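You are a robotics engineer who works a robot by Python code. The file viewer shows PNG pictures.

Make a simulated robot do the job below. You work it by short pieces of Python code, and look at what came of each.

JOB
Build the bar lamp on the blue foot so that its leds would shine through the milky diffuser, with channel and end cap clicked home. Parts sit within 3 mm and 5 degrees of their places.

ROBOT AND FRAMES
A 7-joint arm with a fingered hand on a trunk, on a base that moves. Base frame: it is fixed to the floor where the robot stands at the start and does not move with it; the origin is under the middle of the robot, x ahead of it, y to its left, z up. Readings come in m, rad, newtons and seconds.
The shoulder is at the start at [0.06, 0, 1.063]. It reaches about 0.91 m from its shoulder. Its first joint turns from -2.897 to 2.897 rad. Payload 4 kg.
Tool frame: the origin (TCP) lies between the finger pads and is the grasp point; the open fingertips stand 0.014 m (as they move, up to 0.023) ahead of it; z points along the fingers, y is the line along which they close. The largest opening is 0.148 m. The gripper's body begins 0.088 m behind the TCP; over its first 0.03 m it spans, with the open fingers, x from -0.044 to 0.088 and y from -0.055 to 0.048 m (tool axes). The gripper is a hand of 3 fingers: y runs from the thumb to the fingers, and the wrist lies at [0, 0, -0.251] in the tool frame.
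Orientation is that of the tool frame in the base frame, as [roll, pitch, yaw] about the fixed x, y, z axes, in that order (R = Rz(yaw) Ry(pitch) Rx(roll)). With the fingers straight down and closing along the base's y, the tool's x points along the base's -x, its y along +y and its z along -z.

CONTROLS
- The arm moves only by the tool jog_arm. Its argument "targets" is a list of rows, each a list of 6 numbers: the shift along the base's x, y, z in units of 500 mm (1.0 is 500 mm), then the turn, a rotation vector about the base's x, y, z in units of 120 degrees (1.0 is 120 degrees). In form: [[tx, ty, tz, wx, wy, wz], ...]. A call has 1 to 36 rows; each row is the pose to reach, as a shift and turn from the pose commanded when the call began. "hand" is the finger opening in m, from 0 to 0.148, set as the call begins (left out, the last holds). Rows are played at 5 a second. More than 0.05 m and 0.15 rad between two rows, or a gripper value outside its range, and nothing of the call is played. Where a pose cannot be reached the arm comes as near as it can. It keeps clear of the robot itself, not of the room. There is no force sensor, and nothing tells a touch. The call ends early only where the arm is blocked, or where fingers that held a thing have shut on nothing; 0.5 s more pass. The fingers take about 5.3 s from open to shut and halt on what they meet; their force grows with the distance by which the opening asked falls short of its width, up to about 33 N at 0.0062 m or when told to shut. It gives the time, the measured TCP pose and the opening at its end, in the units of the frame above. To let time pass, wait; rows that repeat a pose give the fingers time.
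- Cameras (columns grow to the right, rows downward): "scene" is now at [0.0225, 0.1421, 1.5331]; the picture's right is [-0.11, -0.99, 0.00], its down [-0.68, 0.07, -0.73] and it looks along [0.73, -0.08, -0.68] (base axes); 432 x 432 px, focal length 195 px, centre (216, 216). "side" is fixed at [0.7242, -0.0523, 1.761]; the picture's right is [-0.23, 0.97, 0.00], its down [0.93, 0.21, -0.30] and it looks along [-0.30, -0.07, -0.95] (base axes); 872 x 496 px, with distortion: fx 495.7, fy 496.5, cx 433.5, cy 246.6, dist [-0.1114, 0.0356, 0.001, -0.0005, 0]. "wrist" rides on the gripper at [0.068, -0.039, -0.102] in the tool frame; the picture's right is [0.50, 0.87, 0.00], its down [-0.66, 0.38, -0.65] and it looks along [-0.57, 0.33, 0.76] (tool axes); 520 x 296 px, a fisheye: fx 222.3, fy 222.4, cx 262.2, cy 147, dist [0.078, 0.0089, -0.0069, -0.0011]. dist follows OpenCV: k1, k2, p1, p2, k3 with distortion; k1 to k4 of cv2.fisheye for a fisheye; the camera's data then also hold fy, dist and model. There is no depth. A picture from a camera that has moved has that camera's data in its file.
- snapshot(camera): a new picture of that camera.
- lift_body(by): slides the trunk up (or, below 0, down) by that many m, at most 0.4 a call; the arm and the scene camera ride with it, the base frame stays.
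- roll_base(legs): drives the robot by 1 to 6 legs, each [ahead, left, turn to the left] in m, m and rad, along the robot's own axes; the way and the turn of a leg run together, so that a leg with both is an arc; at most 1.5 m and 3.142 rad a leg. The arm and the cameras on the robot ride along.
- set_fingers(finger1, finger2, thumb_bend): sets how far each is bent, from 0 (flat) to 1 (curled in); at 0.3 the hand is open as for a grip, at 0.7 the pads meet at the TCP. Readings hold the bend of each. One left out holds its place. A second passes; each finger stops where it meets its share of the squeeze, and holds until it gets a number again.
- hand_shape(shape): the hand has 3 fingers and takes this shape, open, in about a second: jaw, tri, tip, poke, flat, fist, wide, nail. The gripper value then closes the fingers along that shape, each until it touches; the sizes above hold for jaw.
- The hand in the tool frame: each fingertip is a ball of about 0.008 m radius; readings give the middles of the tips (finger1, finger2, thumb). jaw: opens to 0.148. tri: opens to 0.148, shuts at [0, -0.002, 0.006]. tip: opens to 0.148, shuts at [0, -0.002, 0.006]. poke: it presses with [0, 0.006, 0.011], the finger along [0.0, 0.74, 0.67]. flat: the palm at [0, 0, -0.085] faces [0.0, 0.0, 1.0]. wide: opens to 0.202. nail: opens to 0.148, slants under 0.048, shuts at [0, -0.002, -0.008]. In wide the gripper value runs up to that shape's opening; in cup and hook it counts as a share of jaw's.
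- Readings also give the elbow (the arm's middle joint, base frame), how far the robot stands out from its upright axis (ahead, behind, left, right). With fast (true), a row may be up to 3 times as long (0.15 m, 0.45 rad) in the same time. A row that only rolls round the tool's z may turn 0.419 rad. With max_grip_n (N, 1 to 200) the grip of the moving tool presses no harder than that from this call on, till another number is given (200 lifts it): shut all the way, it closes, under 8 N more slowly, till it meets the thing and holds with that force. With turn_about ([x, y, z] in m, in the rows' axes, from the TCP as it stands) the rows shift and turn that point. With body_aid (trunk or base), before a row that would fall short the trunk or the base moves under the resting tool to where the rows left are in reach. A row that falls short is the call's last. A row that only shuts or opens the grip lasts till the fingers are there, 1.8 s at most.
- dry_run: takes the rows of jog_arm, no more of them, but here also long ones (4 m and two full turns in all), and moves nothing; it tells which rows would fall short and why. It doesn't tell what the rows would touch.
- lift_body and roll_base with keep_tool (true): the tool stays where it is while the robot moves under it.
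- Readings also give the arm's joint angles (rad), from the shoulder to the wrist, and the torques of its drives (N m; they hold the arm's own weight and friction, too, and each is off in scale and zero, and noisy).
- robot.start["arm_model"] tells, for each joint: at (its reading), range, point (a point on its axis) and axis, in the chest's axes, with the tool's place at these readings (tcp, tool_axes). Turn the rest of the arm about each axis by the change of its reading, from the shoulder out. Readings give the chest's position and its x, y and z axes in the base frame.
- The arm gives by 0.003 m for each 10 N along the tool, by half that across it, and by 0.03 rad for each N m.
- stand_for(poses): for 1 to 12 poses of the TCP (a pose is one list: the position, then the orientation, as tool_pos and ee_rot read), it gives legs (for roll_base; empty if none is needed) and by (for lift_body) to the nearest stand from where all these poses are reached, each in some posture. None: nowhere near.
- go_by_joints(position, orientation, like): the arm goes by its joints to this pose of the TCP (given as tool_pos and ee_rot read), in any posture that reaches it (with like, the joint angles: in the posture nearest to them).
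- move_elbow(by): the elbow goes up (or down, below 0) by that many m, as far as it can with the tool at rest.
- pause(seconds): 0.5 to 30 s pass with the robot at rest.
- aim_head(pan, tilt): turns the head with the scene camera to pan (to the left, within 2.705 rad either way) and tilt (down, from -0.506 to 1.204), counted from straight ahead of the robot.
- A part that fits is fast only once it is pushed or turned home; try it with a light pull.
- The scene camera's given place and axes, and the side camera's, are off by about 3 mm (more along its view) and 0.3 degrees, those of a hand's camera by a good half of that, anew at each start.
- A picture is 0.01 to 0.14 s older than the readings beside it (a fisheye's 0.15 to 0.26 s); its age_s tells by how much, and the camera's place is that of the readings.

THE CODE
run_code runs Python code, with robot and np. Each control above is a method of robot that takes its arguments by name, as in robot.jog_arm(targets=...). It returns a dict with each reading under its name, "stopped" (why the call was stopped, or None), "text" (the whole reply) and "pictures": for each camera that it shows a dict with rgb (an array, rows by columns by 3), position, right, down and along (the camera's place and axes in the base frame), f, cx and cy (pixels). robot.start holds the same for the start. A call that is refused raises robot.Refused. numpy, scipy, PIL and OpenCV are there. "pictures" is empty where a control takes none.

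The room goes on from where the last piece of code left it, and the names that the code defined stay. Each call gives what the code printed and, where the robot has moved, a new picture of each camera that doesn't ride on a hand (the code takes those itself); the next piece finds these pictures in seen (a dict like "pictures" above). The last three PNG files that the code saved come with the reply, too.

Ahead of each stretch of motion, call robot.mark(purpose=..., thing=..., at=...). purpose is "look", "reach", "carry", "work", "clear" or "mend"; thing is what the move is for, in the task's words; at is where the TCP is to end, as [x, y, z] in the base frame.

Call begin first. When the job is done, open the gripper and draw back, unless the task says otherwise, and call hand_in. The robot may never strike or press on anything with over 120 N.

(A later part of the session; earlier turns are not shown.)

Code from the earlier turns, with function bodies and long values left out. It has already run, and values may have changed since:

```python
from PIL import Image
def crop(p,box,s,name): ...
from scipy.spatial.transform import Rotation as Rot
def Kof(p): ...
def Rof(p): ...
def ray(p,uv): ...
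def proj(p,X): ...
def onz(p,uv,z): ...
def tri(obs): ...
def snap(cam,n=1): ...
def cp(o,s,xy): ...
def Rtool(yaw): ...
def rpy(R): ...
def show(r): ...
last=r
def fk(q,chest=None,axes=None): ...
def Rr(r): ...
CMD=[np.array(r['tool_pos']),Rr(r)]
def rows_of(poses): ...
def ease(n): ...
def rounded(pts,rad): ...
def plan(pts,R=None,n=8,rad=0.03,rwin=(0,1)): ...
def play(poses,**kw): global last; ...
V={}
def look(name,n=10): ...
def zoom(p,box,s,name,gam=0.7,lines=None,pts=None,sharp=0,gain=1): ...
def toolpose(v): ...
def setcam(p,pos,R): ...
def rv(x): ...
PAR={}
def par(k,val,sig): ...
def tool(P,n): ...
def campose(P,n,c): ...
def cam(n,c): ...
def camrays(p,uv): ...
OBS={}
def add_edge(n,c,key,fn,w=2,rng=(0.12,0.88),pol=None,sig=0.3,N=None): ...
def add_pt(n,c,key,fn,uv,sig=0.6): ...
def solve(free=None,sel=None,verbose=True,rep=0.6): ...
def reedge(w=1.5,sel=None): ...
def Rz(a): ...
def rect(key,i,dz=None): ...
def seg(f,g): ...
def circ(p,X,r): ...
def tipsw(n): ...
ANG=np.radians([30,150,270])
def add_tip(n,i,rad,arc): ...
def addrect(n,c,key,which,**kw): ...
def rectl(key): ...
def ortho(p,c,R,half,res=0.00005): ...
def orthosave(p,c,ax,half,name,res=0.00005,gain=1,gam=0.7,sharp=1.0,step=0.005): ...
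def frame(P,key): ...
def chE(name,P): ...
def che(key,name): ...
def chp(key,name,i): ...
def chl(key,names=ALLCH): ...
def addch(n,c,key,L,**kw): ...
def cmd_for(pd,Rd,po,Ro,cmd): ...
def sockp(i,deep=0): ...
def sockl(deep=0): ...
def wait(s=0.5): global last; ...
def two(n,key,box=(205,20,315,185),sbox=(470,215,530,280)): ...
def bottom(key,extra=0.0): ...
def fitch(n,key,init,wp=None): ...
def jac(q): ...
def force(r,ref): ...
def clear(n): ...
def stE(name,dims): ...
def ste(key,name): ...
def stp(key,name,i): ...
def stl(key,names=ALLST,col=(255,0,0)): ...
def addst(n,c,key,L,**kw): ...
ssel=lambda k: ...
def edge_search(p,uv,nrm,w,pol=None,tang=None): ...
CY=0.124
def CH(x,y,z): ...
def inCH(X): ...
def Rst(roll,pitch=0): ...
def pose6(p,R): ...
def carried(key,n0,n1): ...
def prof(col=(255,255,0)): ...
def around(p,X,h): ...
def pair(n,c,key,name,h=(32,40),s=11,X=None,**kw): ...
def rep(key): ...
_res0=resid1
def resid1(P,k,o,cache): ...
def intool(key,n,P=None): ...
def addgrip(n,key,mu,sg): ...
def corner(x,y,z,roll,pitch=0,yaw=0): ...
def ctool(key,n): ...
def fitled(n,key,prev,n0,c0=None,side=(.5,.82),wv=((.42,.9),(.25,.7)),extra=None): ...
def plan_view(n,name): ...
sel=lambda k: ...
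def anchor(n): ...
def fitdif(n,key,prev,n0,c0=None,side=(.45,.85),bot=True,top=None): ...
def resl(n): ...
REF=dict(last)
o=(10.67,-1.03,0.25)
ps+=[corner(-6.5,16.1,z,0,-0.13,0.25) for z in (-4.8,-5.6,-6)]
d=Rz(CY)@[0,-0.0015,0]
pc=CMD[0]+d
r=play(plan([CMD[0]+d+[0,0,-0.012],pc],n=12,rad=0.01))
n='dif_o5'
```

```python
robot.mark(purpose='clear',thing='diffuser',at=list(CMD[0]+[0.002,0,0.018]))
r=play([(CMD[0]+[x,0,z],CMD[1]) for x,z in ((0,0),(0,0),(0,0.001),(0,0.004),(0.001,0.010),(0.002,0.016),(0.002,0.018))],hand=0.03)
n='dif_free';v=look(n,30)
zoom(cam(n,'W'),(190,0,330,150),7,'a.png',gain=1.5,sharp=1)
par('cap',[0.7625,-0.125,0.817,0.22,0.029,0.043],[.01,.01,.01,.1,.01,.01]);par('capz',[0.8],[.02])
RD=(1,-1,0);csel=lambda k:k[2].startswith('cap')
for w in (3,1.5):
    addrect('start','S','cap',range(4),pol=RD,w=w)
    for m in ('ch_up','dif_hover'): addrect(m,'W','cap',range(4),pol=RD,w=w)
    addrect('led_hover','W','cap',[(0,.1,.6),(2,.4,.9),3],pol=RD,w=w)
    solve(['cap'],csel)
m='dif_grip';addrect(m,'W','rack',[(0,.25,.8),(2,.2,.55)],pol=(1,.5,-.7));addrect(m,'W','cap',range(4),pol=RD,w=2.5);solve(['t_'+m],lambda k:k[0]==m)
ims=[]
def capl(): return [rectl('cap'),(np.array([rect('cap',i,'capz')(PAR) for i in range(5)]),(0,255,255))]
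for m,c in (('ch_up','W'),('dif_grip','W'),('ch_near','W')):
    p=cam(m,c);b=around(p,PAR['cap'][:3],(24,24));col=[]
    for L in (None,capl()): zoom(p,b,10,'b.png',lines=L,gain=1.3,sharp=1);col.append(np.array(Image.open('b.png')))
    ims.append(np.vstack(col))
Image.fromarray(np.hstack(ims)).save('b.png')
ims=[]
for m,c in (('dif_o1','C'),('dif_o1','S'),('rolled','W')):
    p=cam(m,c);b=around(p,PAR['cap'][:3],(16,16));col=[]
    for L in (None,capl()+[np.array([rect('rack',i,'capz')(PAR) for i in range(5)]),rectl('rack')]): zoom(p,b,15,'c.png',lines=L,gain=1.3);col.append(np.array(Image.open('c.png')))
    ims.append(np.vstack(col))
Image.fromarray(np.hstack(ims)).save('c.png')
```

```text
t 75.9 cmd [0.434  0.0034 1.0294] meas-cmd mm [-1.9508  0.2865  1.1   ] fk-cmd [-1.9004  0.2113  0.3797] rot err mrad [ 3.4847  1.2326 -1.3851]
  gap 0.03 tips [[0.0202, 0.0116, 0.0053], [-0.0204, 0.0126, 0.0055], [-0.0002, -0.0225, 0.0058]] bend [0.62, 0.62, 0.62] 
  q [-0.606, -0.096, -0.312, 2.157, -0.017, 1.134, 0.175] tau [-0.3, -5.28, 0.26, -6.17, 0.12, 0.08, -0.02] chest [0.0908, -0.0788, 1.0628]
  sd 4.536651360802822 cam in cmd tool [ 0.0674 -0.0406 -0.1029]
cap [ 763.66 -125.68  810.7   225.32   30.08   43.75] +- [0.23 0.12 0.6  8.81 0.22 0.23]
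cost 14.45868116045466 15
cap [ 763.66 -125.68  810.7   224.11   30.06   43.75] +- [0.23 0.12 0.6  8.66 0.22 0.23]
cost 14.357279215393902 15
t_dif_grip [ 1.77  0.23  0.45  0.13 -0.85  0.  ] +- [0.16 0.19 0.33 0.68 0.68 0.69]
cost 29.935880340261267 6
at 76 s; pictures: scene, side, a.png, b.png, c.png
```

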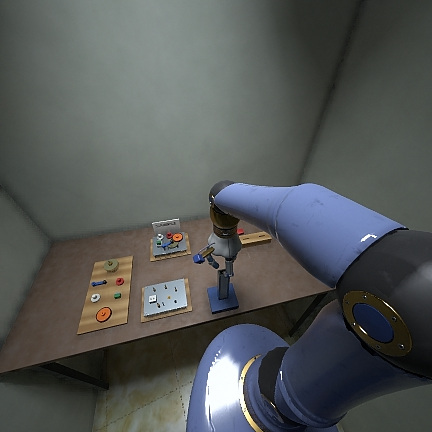

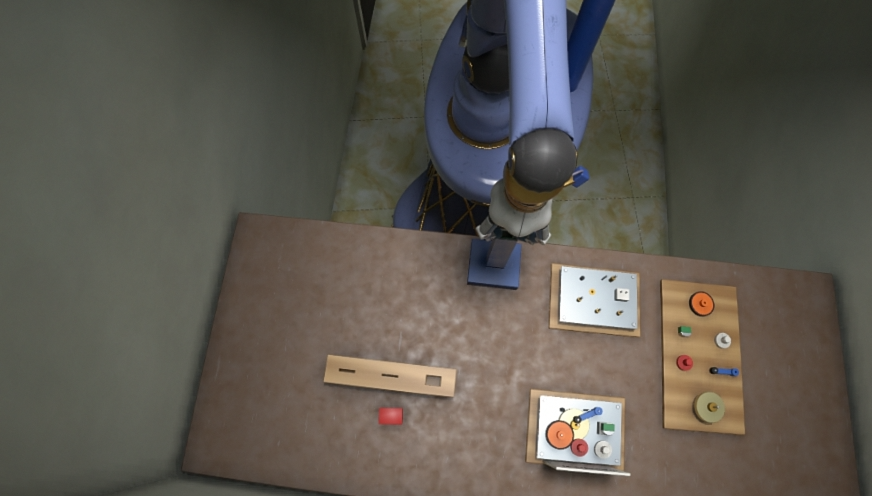

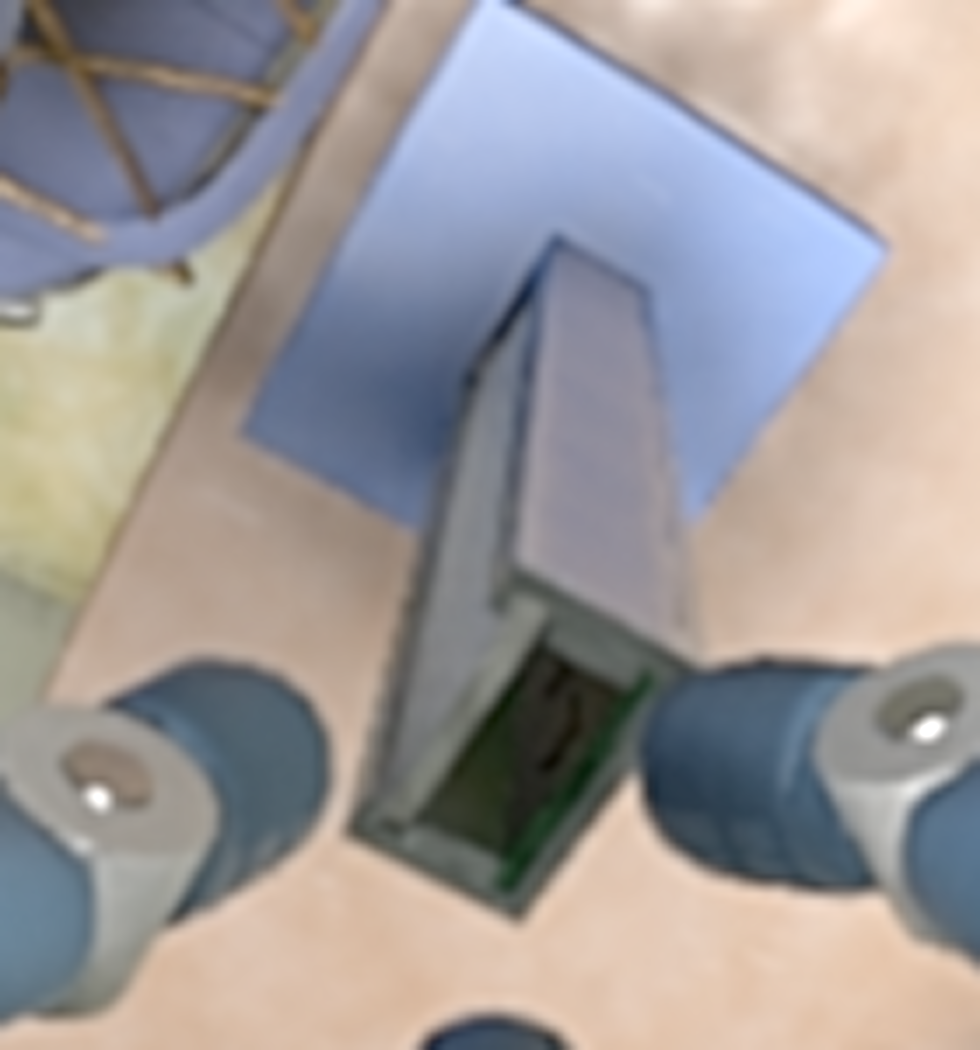

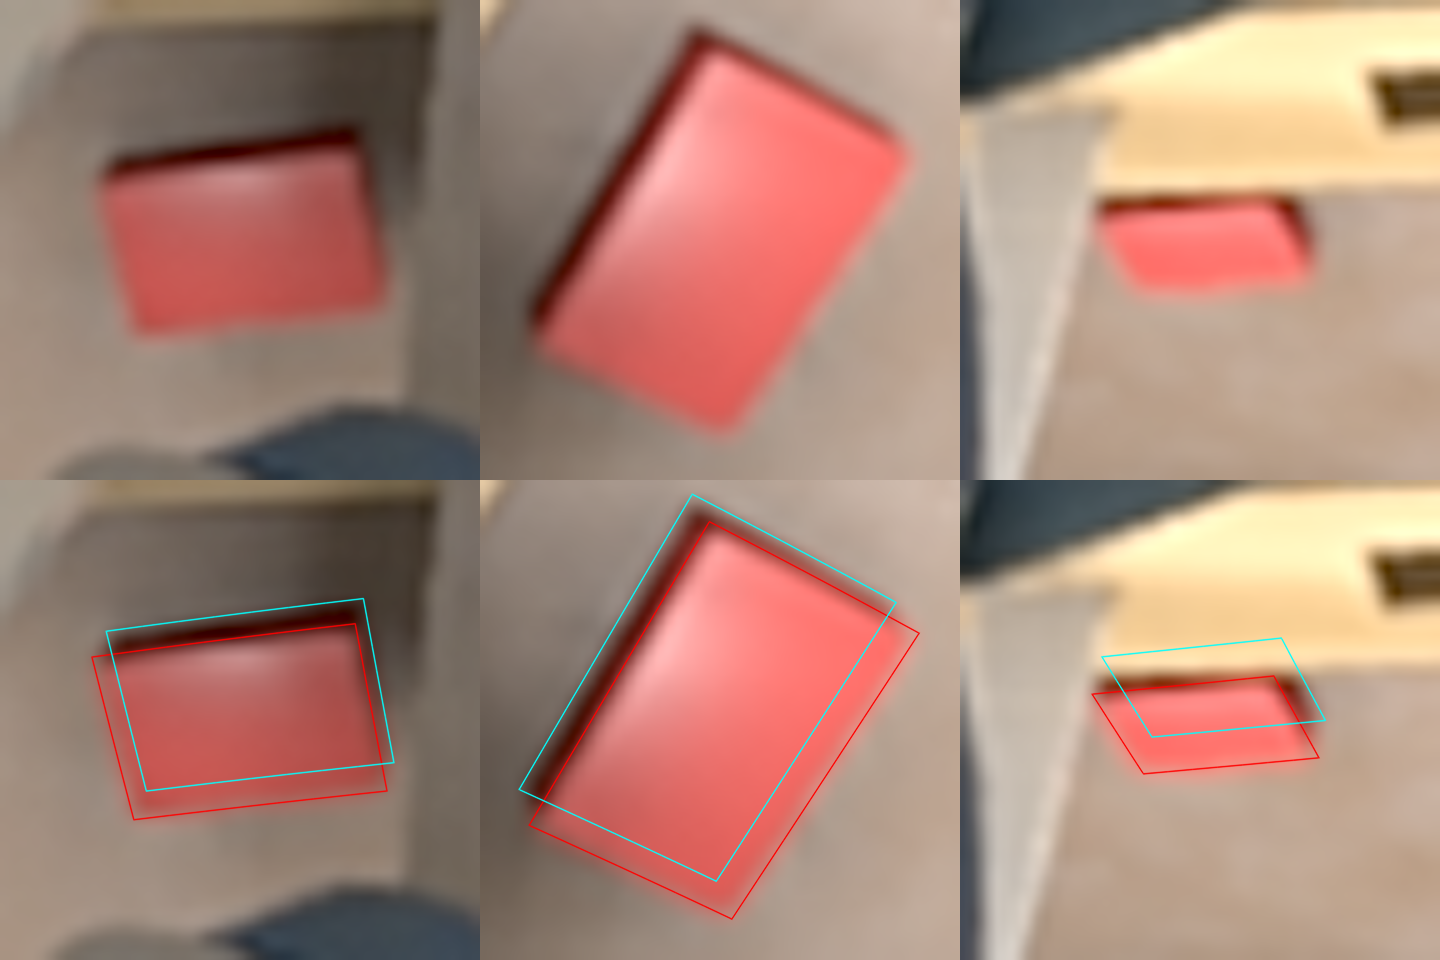

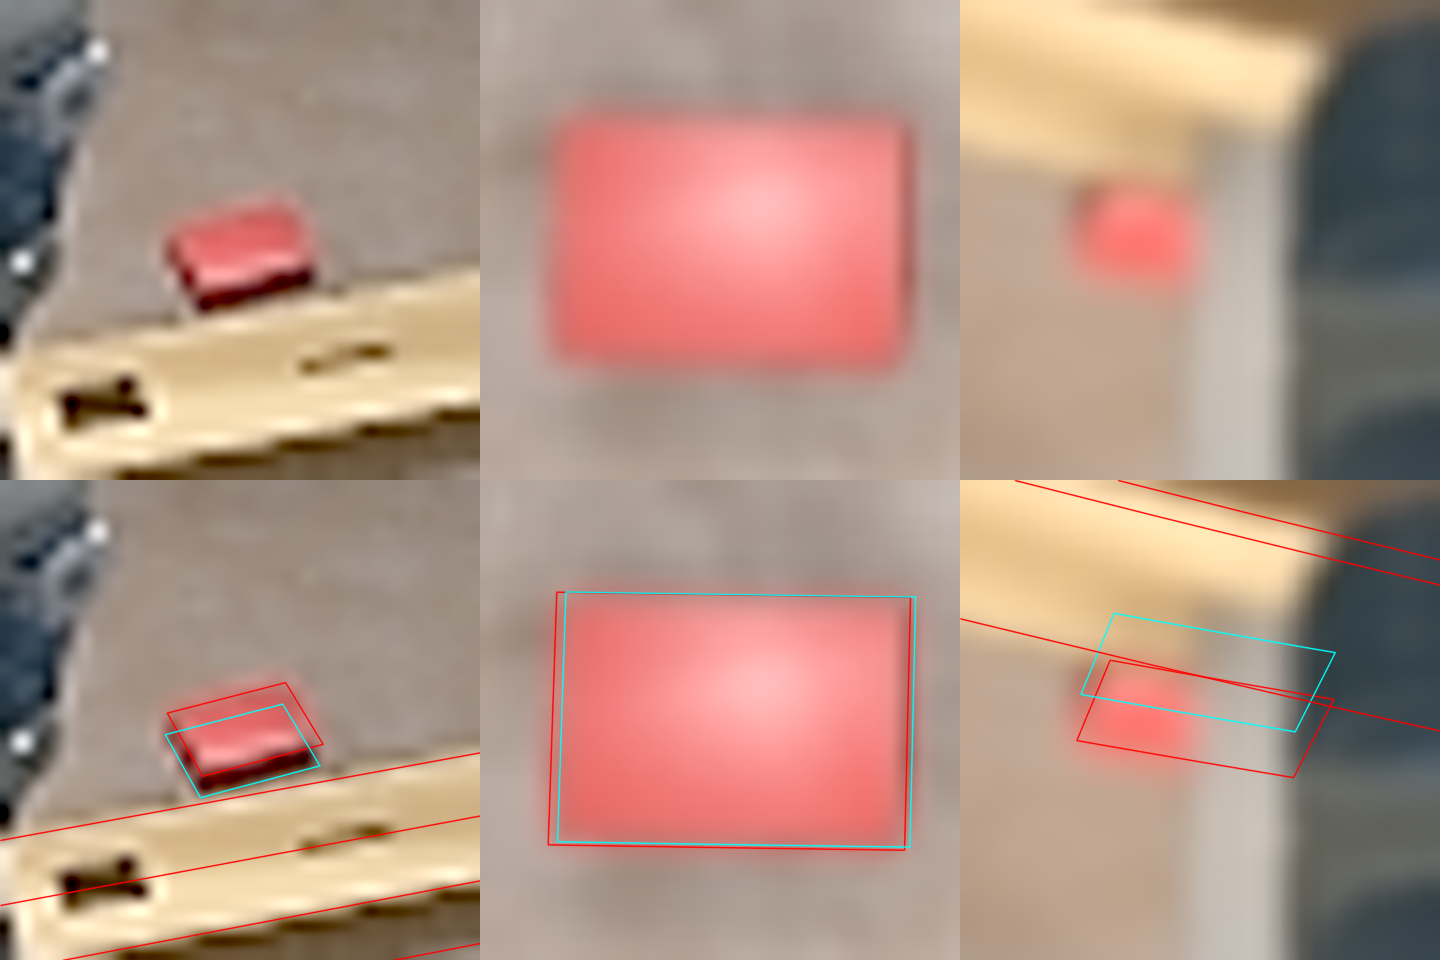

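```python
def disc(n,uv,i,off):
    p=cam(n,'W');tp,tR=tool(PAR,n);o=(p['position']-tp)@tR;d=ray(p,uv)[0]@tR
    er=np.array([np.cos(ANG[i]),np.sin(ANG[i]),0]);nn=np.cross([0,0,1],er);nn*=np.sign(nn@o)
    X=o+d*(off-o@nn)/(d@nn);return np.round([X@er*1e3,X[2]*1e3],1)
D={'start':(82.2,(0,0),2.5,[(287,185),(254,308)],[(1007,184),(1045,311)]),'ch_hover':(38.1,(0,0),2.5,[(452,253),(292,315)],[(868,229),(988,315)]),
   'dif_hover':(21.6,(150,0),5,[(286,556),(22,630)],[(845,510),(1087,647)]),'dif_grip':(9.5,(170,0),6,[(360,727),(22,818)],[(758,685),(1048,830)])}
for m,(rr,o,s,th,f1) in D.items():
    print(m,rr,'thumb',[disc(m,cp(o,s,q),2,off) for q,off in zip(th,(0.009,0.010))],'f1',[disc(m,cp(o,s,q),0,off) for q,off in zip(f1,(0.009,0.010))])
print('disc rim',[disc('ch_hover',cp((0,0),2.5,q),2,0.009) for q in [(411,240),(494,270)]],[disc('ch_hover',cp((0,0),2.5,q),2,0.009) for q in [(229,320),(355,322)]])
par('table',[0.8015],[.02]);tsel=lambda k:k[2].startswith('tb')
for m,c,key,ed in [('start','W','foot',(0,3)),('rolled','W','foot',(0,3)),('start','W','rack',(0,)),('rolled','W','rack',(0,)),('ch_free','W','rack',(0,)),('start','S','foot',(2,)),('ch_pre','W','rack',(0,)),('rolled','C','rack',(0,)),('start','C','rack',(0,))]:
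    for i in ed:
        add_edge(m,c,'tb%s%d'%(key,i),seg(rect(key,i,'table'),rect(key,i+1,'table')),rng=(.1,.45) if m=='rolled' and c=='W' and key=='rack' else (.55,.9),w=1.5)
        k=(m,c,'tb%s%d'%(key,i))
        if k in OBS: solve(['table'],lambda q:q==k,verbose=False);print(k,PAR['table']);PAR['table'][0]=0.8015
solve(['table'],tsel)
```

```text
start 82.2 thumb [array([ 78.1, -17. ]), array([ 65.9, -47.7])] f1 [array([ 77.6, -16.6]), array([ 66.1, -48.7])]
ch_hover 38.1 thumb [array([ 45.7, -15.7]), array([ 60.9, -46.1])] f1 [array([ 51.7, -11.8]), array([ 59.3, -45.2])]
dif_hover 21.6 thumb [array([ 32.9, -14.4]), array([ 49.6, -38.7])] f1 [array([ 37.8, -10. ]), array([ 50.3, -41.3])]
dif_grip 9.5 thumb [array([ 21.2, -14.2]), array([ 41.5, -39.7])] f1 [array([ 25.7, -11.5]), array([ 41.6, -41. ])]
disc rim [array([ 53.2, -17.2]), array([ 37.5, -15.2])] [array([ 68. , -50.5]), array([ 53.1, -41.5])]
('start', 'W', 'tbfoot0') [0.8008]
('start', 'W', 'tbfoot3') [0.8006]
('rolled', 'W', 'tbfoot0') [0.8029]
('rolled', 'W', 'tbfoot3') [0.7991]
('start', 'W', 'tbrack0') [0.7993]
('rolled', 'W', 'tbrack0') [0.7998]
('ch_free', 'W', 'tbrack0') [0.7996]
('start', 'S', 'tbfoot2') [0.7995]
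('ch_pre', 'W', 'tbrack0') [0.802]
('rolled', 'C', 'tbrack0') [0.8002]
('start', 'C', 'tbrack0') [0.8]
table [799.99] +- [0.25]
cost 17.864015207154807 11
at 76 s; pictures: none, as the robot has not moved
```

```python
ca=PAR['cap'][3];ec=np.array([np.cos(ca),np.sin(ca),0]);g=PAR['cap'][:3]+0.013*ec;g[2]=0.860
ps=plan([[0.72,-0.103,1.03],g+[0,0,0.02],g],Rtool(ca),n=15,rad=[0.2,0.02],rwin=(0,0.85))
print(robot.dry_run(targets=rows_of(ps+[(g-[0,0,0.047],ps[-1][1])]))['text'])
robot.mark(purpose='reach',thing='end cap',at=list(g))
r=play(ps+[ps[-1]],hand=0.060)
n='cap_hover';v=look(n,30);tool(PAR,n)
zoom(cam(n,'W'),(110,0,400,190),4.5,'a.png',lines=capl()+[rectl('rack')],gain=1.3)
zoom(cam(n,'S'),(475,215,530,280),16,'b.png',gain=1.0,gam=1)
zoom(cam(n,'C'),(200,255,250,320),16,'c.png',gain=1.3)
print(r['elbow'])
```

```text
every row is in reach
fingertips at the last pose, as now bent (base frame): [[0.782, -0.1, 0.807], [0.791, -0.139, 0.807], [0.753, -0.128, 0.807]]
t 79.5 cmd [ 0.7763 -0.1228  0.86  ] meas-cmd mm [-2.0389  1.3905  0.4   ] fk-cmd [-2.3866  0.8111 -0.6523] rot err mrad [ 3.0567  0.0875 -0.9085]
  gap 0.0592 tips [[0.0325, 0.0189, 0.0053], [-0.0331, 0.0193, 0.0059], [0.0005, -0.0377, 0.0063]] bend [0.54, 0.54, 0.54] 
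  q [-0.08, 1.079, -0.356, 0.897, 0.335, 1.213, -0.438] tau [-0.21, -20.66, -1.78, -5.87, 0.05, -0.07, -0.01] chest [0.091, -0.0788, 1.0624]
  sd 3.8555972701042824 cam in cmd tool [ 0.0685 -0.0401 -0.1016]
[0.4618, -0.0696, 1.1939]
at 80 s; pictures: scene, side, a.png, b.png, c.png
```

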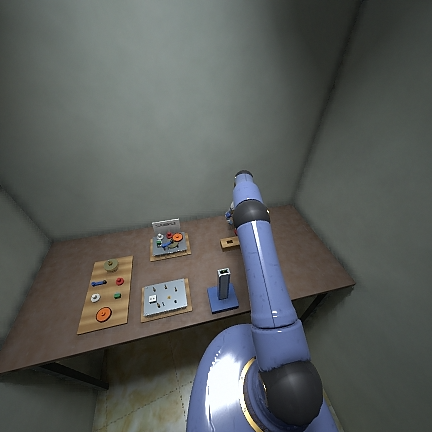

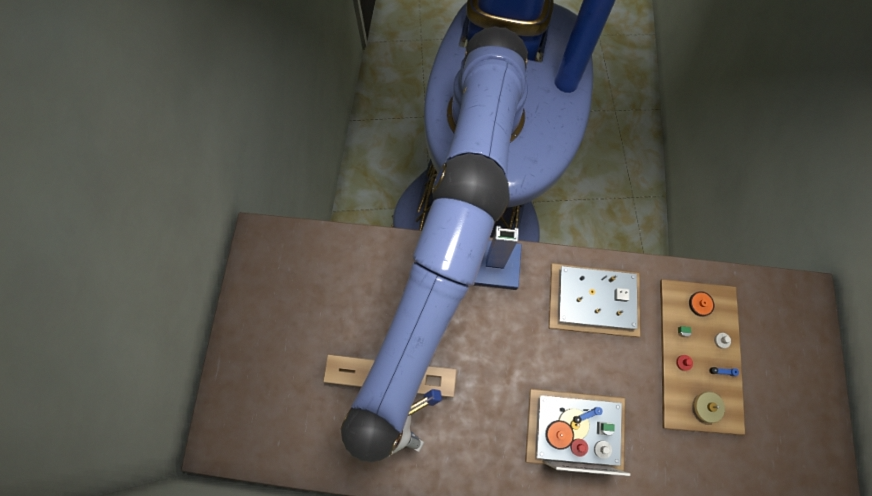

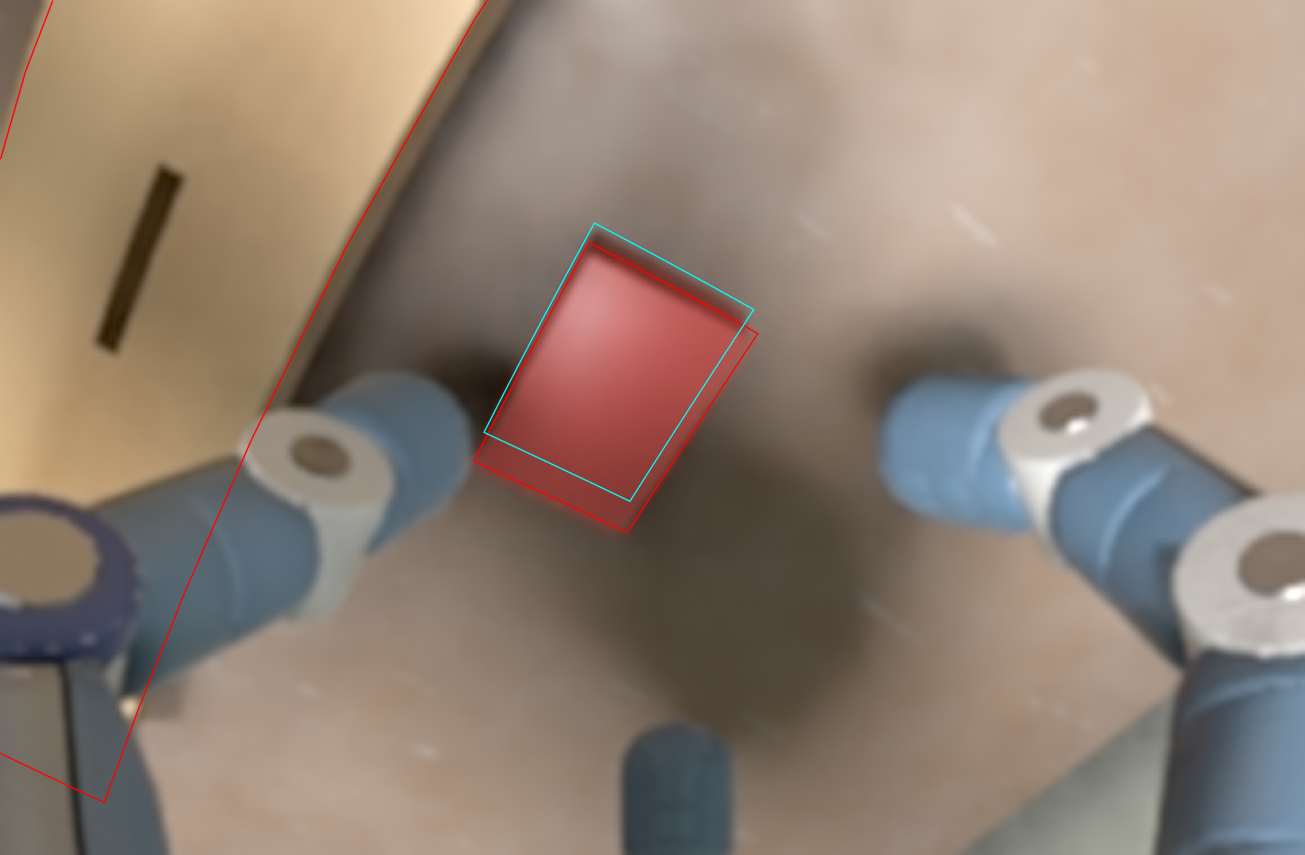

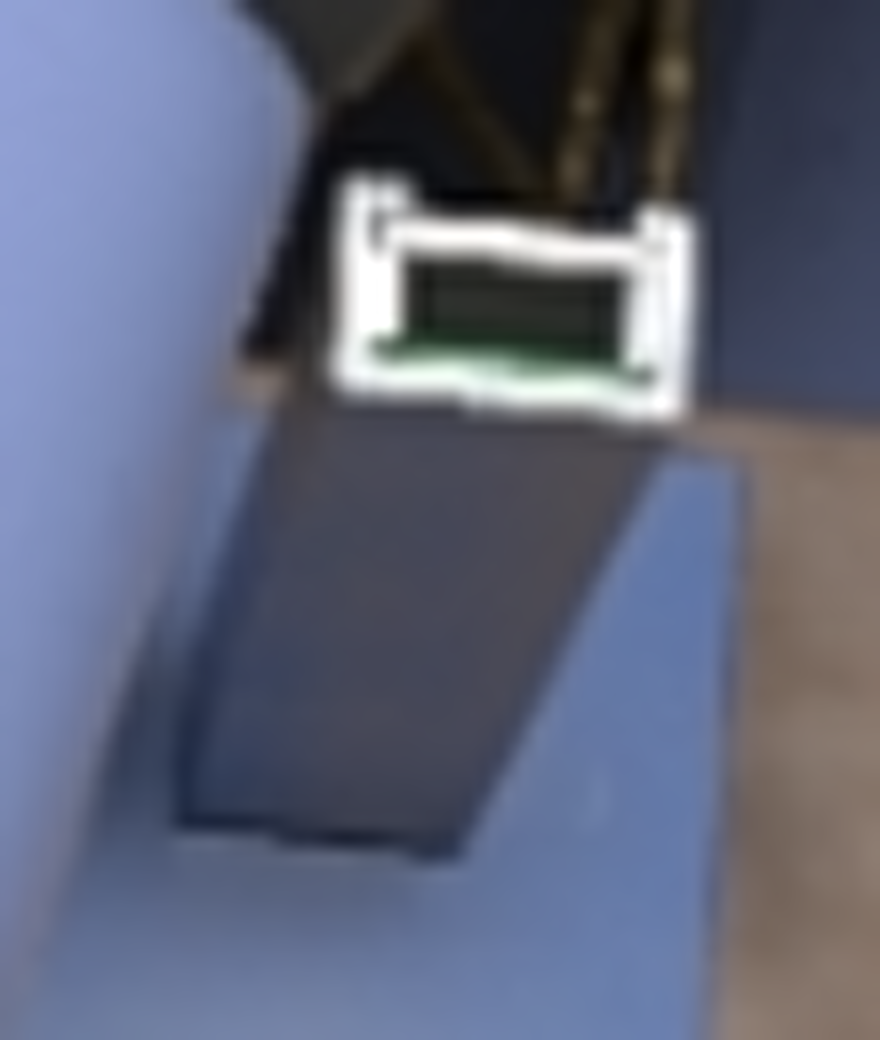

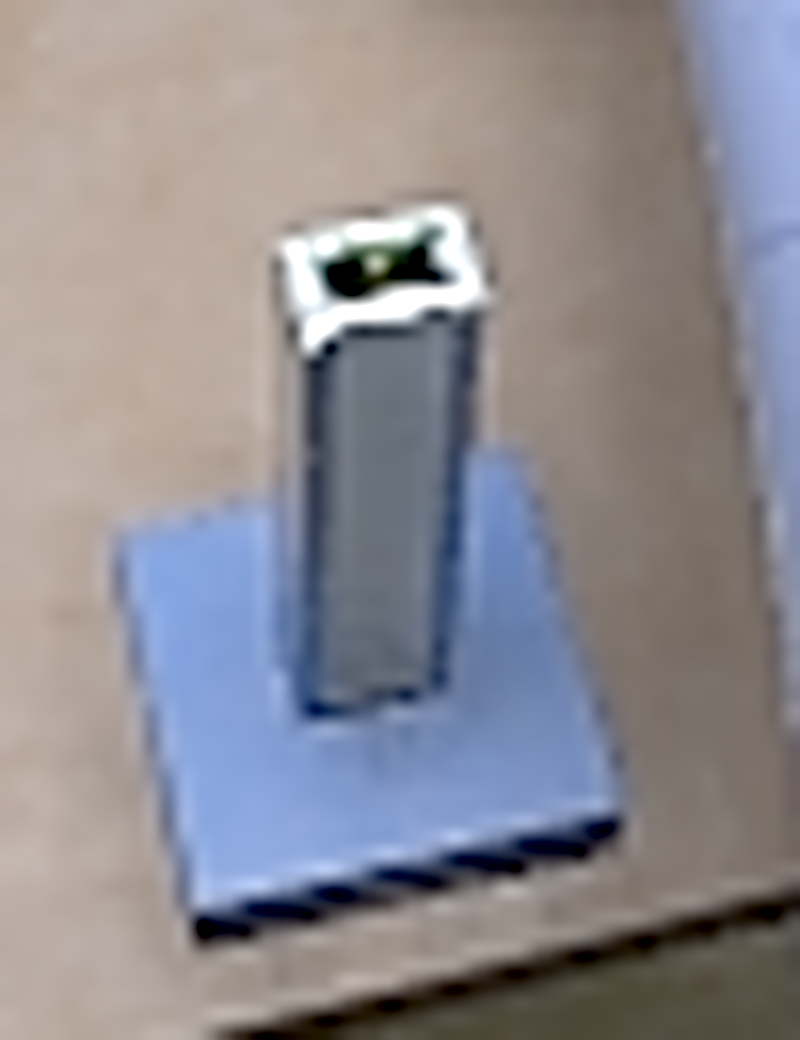

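```python
def resid1(P,k,o,cache):
    if o['t']=='g': return o['fn'](P)
    e=_res0(P,k,o,cache)
    return e-P['rb'][0 if k[1]=='W' else 1] if k[2].startswith('cap') and o['t']=='e' and '_b' not in k[2] else e
par('rb',[0,0],[0.4,0.4])
addrect(n,'W','rack',[(2,.25,.5)],pol=(1,.5,-.7),w=2.5);addrect(n,'W','cap',range(4),pol=RD,w=2.5)
add_edge(n,'W','cap_b1',seg(rect('cap',1,'table'),rect('cap',2,'table')),pol=(0,1,1))
ms=('ch_up','dif_hover','led_hover','dif_grip','cap_hover')
sel=lambda k:k[0] in ms or k[2].startswith(('cap','tb'))
solve(['cap','rb','table']+['t_'+m for m in ms],sel);resl(n)
tp,tR=tool(PAR,n);print('tool-cmd',(tp-CMD[0])*1e3,(Rot.from_matrix(tR@CMD[1].T).as_rotvec()*1e3),'cap in tool',(PAR['cap'][:3]-tp)@tR*1e3)
a,b=(rect('rack',2)(PAR)-tp)@tR,(rect('rack',3)(PAR)-tp)@tR;print('rack back edge y at x=-9,0,9',[np.interp(x,[b[0],a[0]],[b[1],a[1]])*1e3 for x in (-.009,0,.009)])
A=Rz(PAR['cap'][3]);_=orthosave(cam(n,'W'),PAR['cap'][:3],(A[:,1],A[:,0]),(0.03,0.02),'a.png',gain=1.4,sharp=0.5)
```

```text
cap [ 763.79 -125.73  810.3   225.28   29.66   43.61] +- [0.17 0.13 0.44 5.34 0.37 0.38]
rb [-175.39   60.65] +- [129.95 121.55]
table [800.04] +- [0.24]
t_ch_up [ 0.26 -0.68 -0.1  -0.56 -0.35 -0.15] +- [0.13 0.07 0.16 0.47 0.54 0.58]
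t_dif_hover [0.41 0.27 0.11 0.41 0.29 0.33] +- [0.12 0.14 0.31 0.61 0.57 0.67]
t_led_hover [ 0.14 -0.02  0.13 -0.08  0.14 -0.17] +- [0.12 0.19 0.32 0.65 0.59 0.67]
t_dif_grip [ 1.75  0.25  0.47  0.13 -0.84  0.01] +- [0.16 0.21 0.34 0.68 0.68 0.69]
t_cap_hover [ 0.24  0.59 -0.67  0.13  0.02 -0.07] +- [0.09 0.22 0.3  0.7  0.7  0.69]
  big ('dif_hover', 'W', 'rack_e3_0.05') 7 0.17 0.59
cost 137.5362095358597 86
[('W', 'rack_e2_0.25', 0.17), ('W', 'cap_e0', 0.16), ('W', 'cap_e1', -0.2), ('W', 'cap_e2', 0.01), ('W', 'cap_e3', -0.18), ('W', 'cap_b1', 0.06)]
tool-cmd [-1.2686  1.5404 -0.8396] [ 2.7084 -0.12   -1.3919] cap in tool [ -2.009  -12.0282  48.8452]
rack back edge y at x=-9,0,9 [np.float64(-59.20690388737179), np.float64(-58.33609631853781), np.float64(-57.46528874970384)]
at 80 s; pictures: a.png
```

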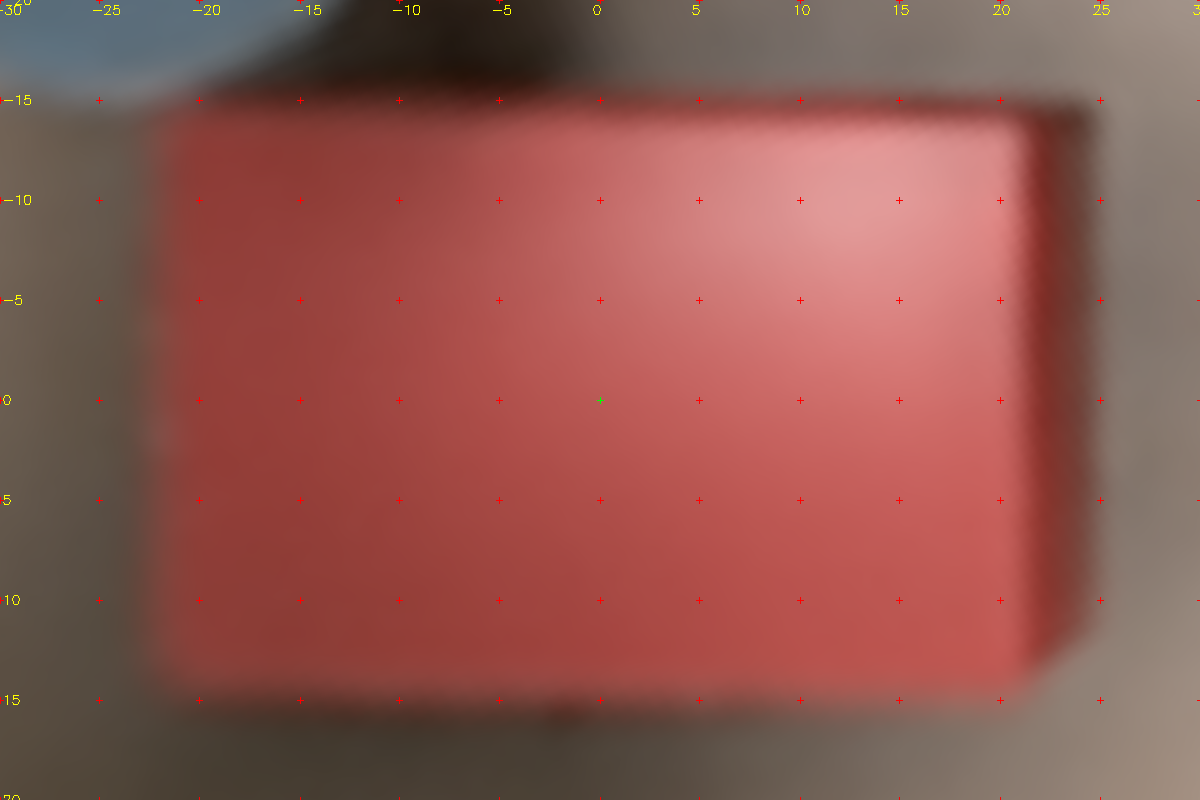

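```python
REF=dict(last)
g=CMD[0]+CMD[1]@[-0.002,0.0006,0];g[2]=0.8146
robot.mark(purpose='reach',thing='end cap',at=list(g))
ps=plan([g+[0,0,0.03],g],n=7,rad=0.015)
r=play(ps+[ps[-1]]);force(r,REF)
n='cap_pre';v=look(n,30);tool(PAR,n)
addrect(n,'W','cap',[(0,.6,.95),1,2,(3,.05,.6)],pol=RD,w=3);solve(['t_'+n],lambda k:k[0]==n);resl(n)
tp,tR=tool(PAR,n);print('tool-cmd',(tp-CMD[0])*1e3,(Rot.from_matrix(tR@CMD[1].T).as_rotvec()*1e3),'cap in tool',(PAR['cap'][:3]-tp)@tR*1e3)
zoom(cam(n,'W'),(110,0,400,190),4.5,'a.png',lines=capl()+[rectl('rack')],gain=1.4)
```

```text
t 81.3 cmd [ 0.7774 -0.1246  0.8146] meas-cmd mm [-1.1684 -1.0928 -0.1   ] fk-cmd [-1.3414  0.0016  1.3637] rot err mrad [ 3.0567  0.0875 -0.9085]
  gap 0.0597 tips [[0.0325, 0.0189, 0.0053], [-0.0331, 0.0193, 0.0059], [0.0005, -0.0377, 0.0063]] bend [0.54, 0.54, 0.54] 
  q [-0.068, 1.148, -0.339, 0.895, 0.342, 1.143, -0.445] tau [-0.19, -20.42, -1.47, -5.09, 0.05, 0.05, -0.05] chest [0.0908, -0.0788, 1.0624]
  force on tool N [ 0.8 -0.1  0.7]
  sd 4.374185875409285 cam in cmd tool [ 0.0673 -0.0395 -0.1034]
t_cap_pre [ 0.56  1.31 -0.49  0.05 -0.02 -0.02] +- [0.11 0.14 0.24 0.7  0.7  0.7 ]
  big ('cap_pre', 'W', 'cap_e1') 23 -0.15 0.93
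cost 25.224494955432345 4
[('W', 'cap_e0_0.60', 0.0), ('W', 'cap_e1', -0.15), ('W', 'cap_e2', 0.1), ('W', 'cap_e3_0.05', -0.13)]
tool-cmd [-0.1077  0.5128 -0.0453] [ 3.2919  0.508  -1.3578] cap in tool [  1.3628 -13.5021   4.2545]
at 81 s; pictures: scene, side, a.png
```

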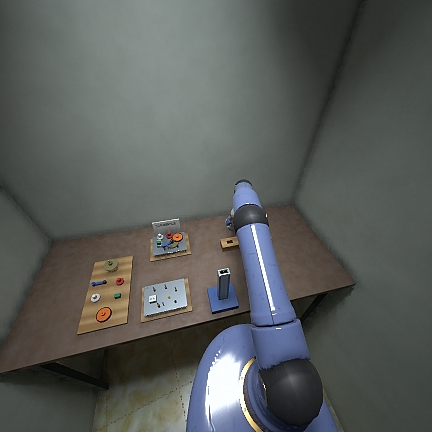

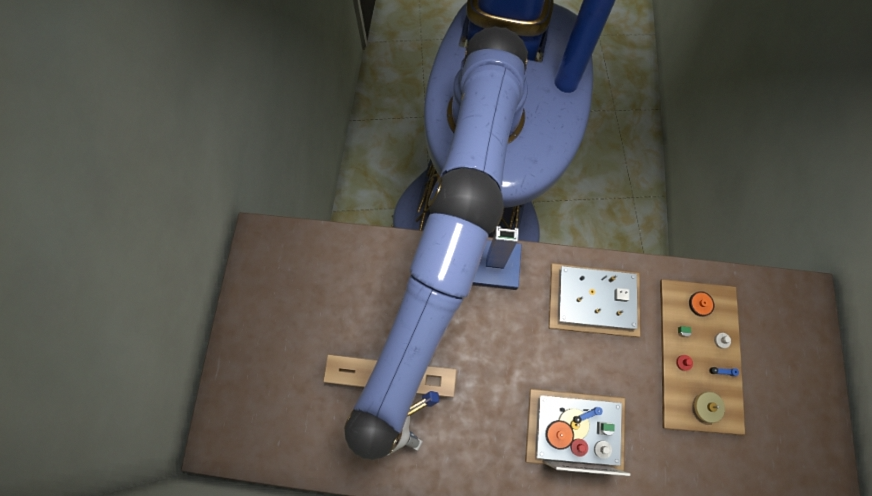

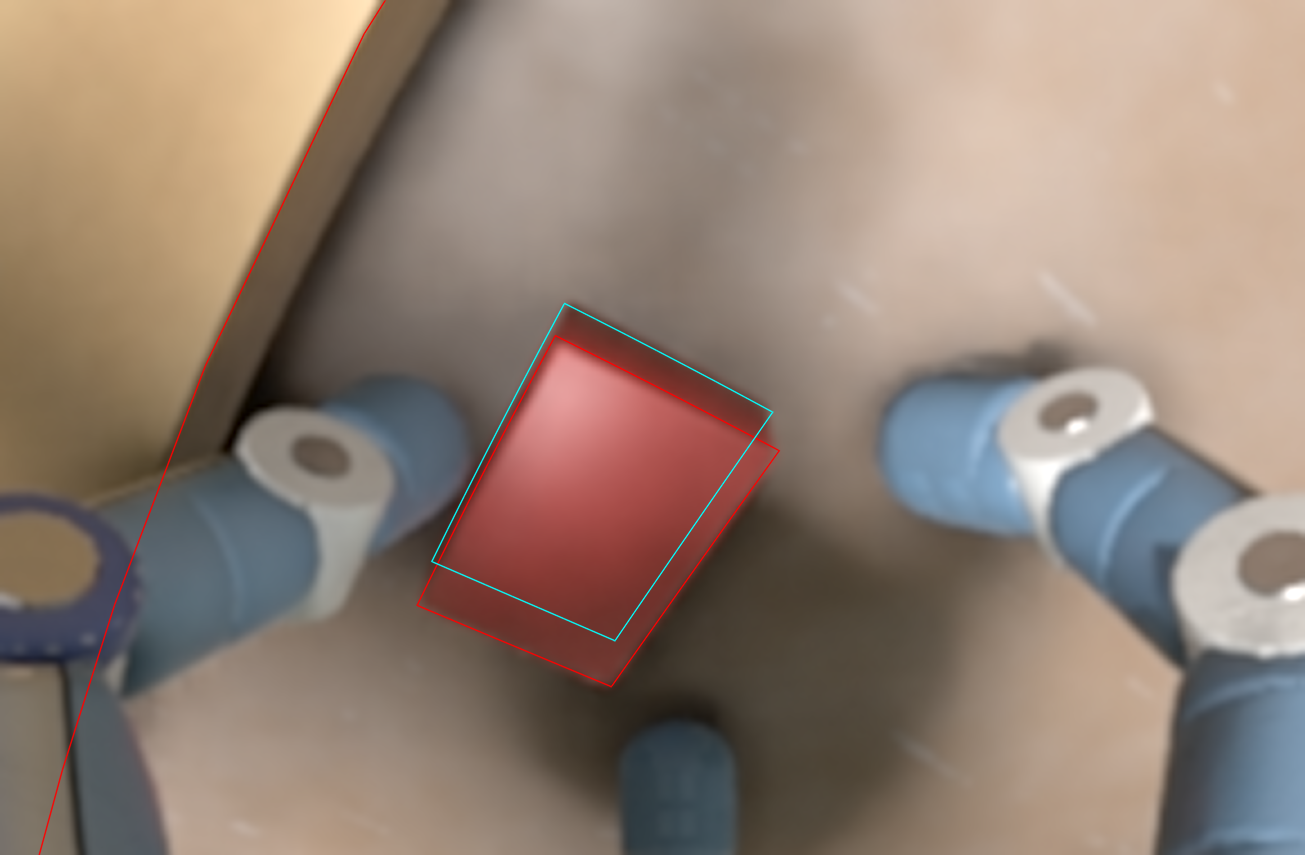

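```python
robot.mark(purpose='reach',thing='end cap',at=list(CMD[0]+CMD[1]@[0.0012,-0.005,0.0003]))
r=play([(CMD[0]+CMD[1]@[0.0012*u,-0.005*u,0.0003*u],CMD[1]) for u in (0.3,0.7,1,1,1,1)],hand=0.0,max_grip_n=8);force(r,REF)
n='cap_grip';v=look(n,30)
zoom(cam(n,'W'),(150,0,370,190),5,'a.png',gain=1.5)
```

```text
t 83.0 cmd [ 0.7722 -0.1245  0.8143] meas-cmd mm [-1.4267 -0.4516 -0.1   ] fk-cmd [-1.8946 -0.6552  1.0168] rot err mrad [ 3.0567  0.0875 -0.9085]
  gap 0.0366 tips [[0.018, 0.0129, 0.0044], [-0.02, 0.0145, 0.0054], [0.0002, -0.0269, 0.006]] bend [0.63, 0.61, 0.6] 
  q [-0.089, 1.133, -0.375, 0.941, 0.377, 1.126, -0.468] tau [-0.43, -20.15, -1.88, -5.58, 0.06, -0.06, -0.01] chest [0.0909, -0.0788, 1.0628]
  force on tool N [ 0.1 -0.1  0.8]
  sd 3.520749961981038 cam in cmd tool [ 0.0672 -0.0397 -0.1042]
at 83 s; pictures: scene, side, a.png
```

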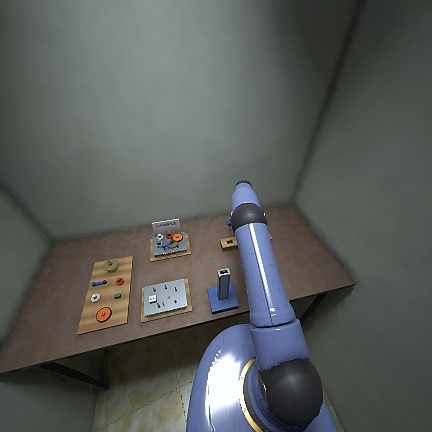

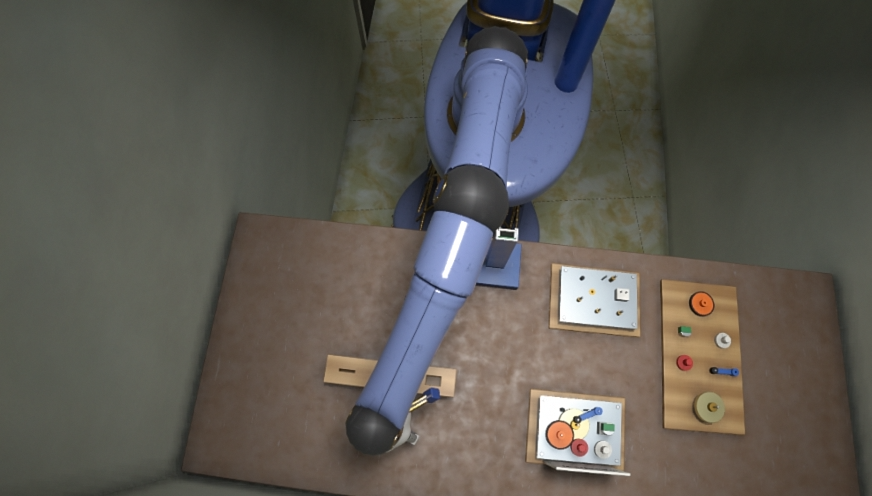

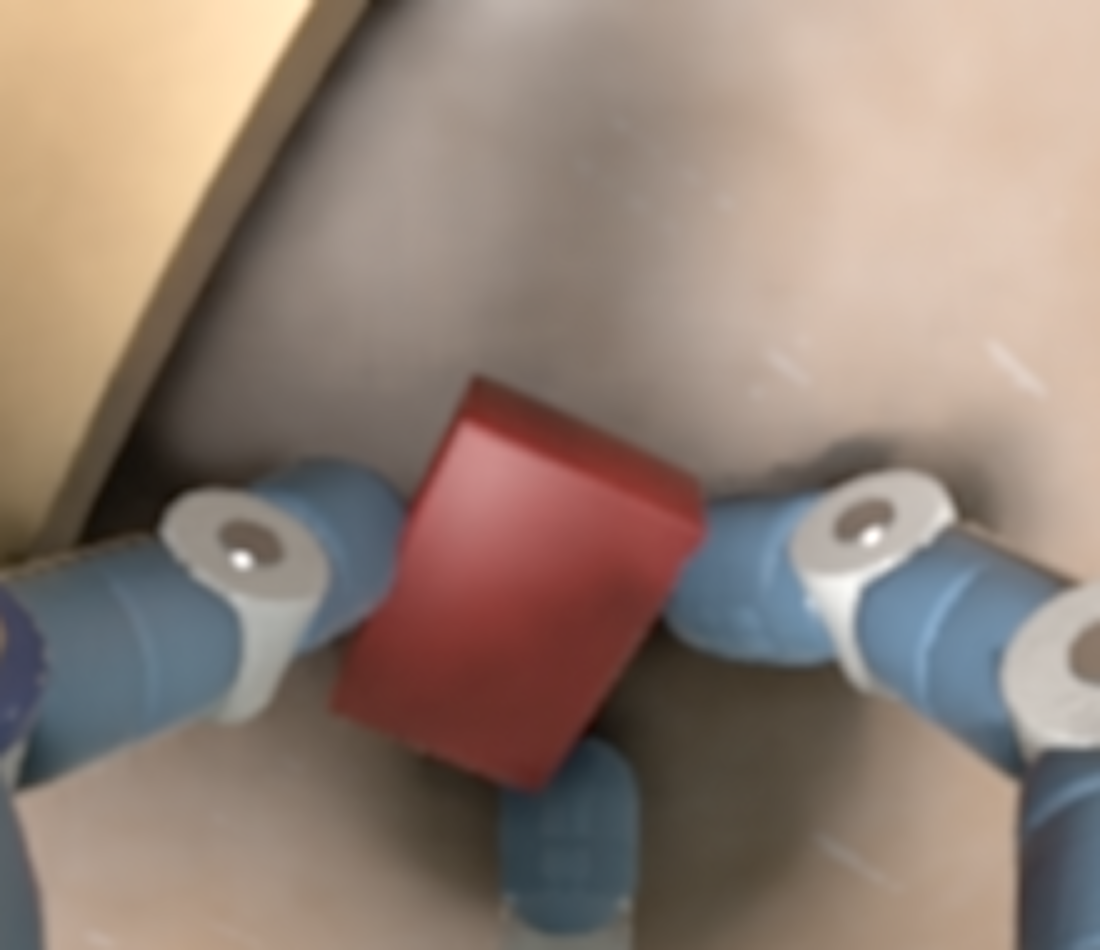

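```python
g=CMD[0]+[0,0,0.055]
robot.mark(purpose='carry',thing='end cap',at=list(g))
r=play(plan([g],n=6))
n='cap_up';v=look(n,30)
ims=[]
for m in ('cap_grip','cap_up'): zoom(cam(m,'W'),(195,55,315,185),6,'a.png',gain=1.6);ims.append(np.array(Image.open('a.png')))
Image.fromarray(np.hstack(ims)).save('a.png')
```

```text
t 84.7 cmd [ 0.7722 -0.1245  0.8693] meas-cmd mm [-2.7267  1.3484  1.5   ] fk-cmd [-2.7438  1.3664  2.2265] rot err mrad [ 1.1065 -0.3561 -0.9079]
  gap 0.0357 tips [[0.0237, 0.0113, 0.0059], [-0.0197, 0.0097, 0.0044], [-0.0003, -0.022, 0.004]] bend [0.6, 0.63, 0.61] 
  q [-0.093, 1.049, -0.382, 0.927, 0.353, 1.22, -0.456] tau [-0.11, -19.93, -1.88, -6.16, 0.08, 0.08, 0.01] chest [0.0909, -0.0788, 1.0628]
  sd 3.878702257055065 cam in cmd tool [ 0.0678 -0.0418 -0.1039]
at 85 s; pictures: scene, side, a.png
```

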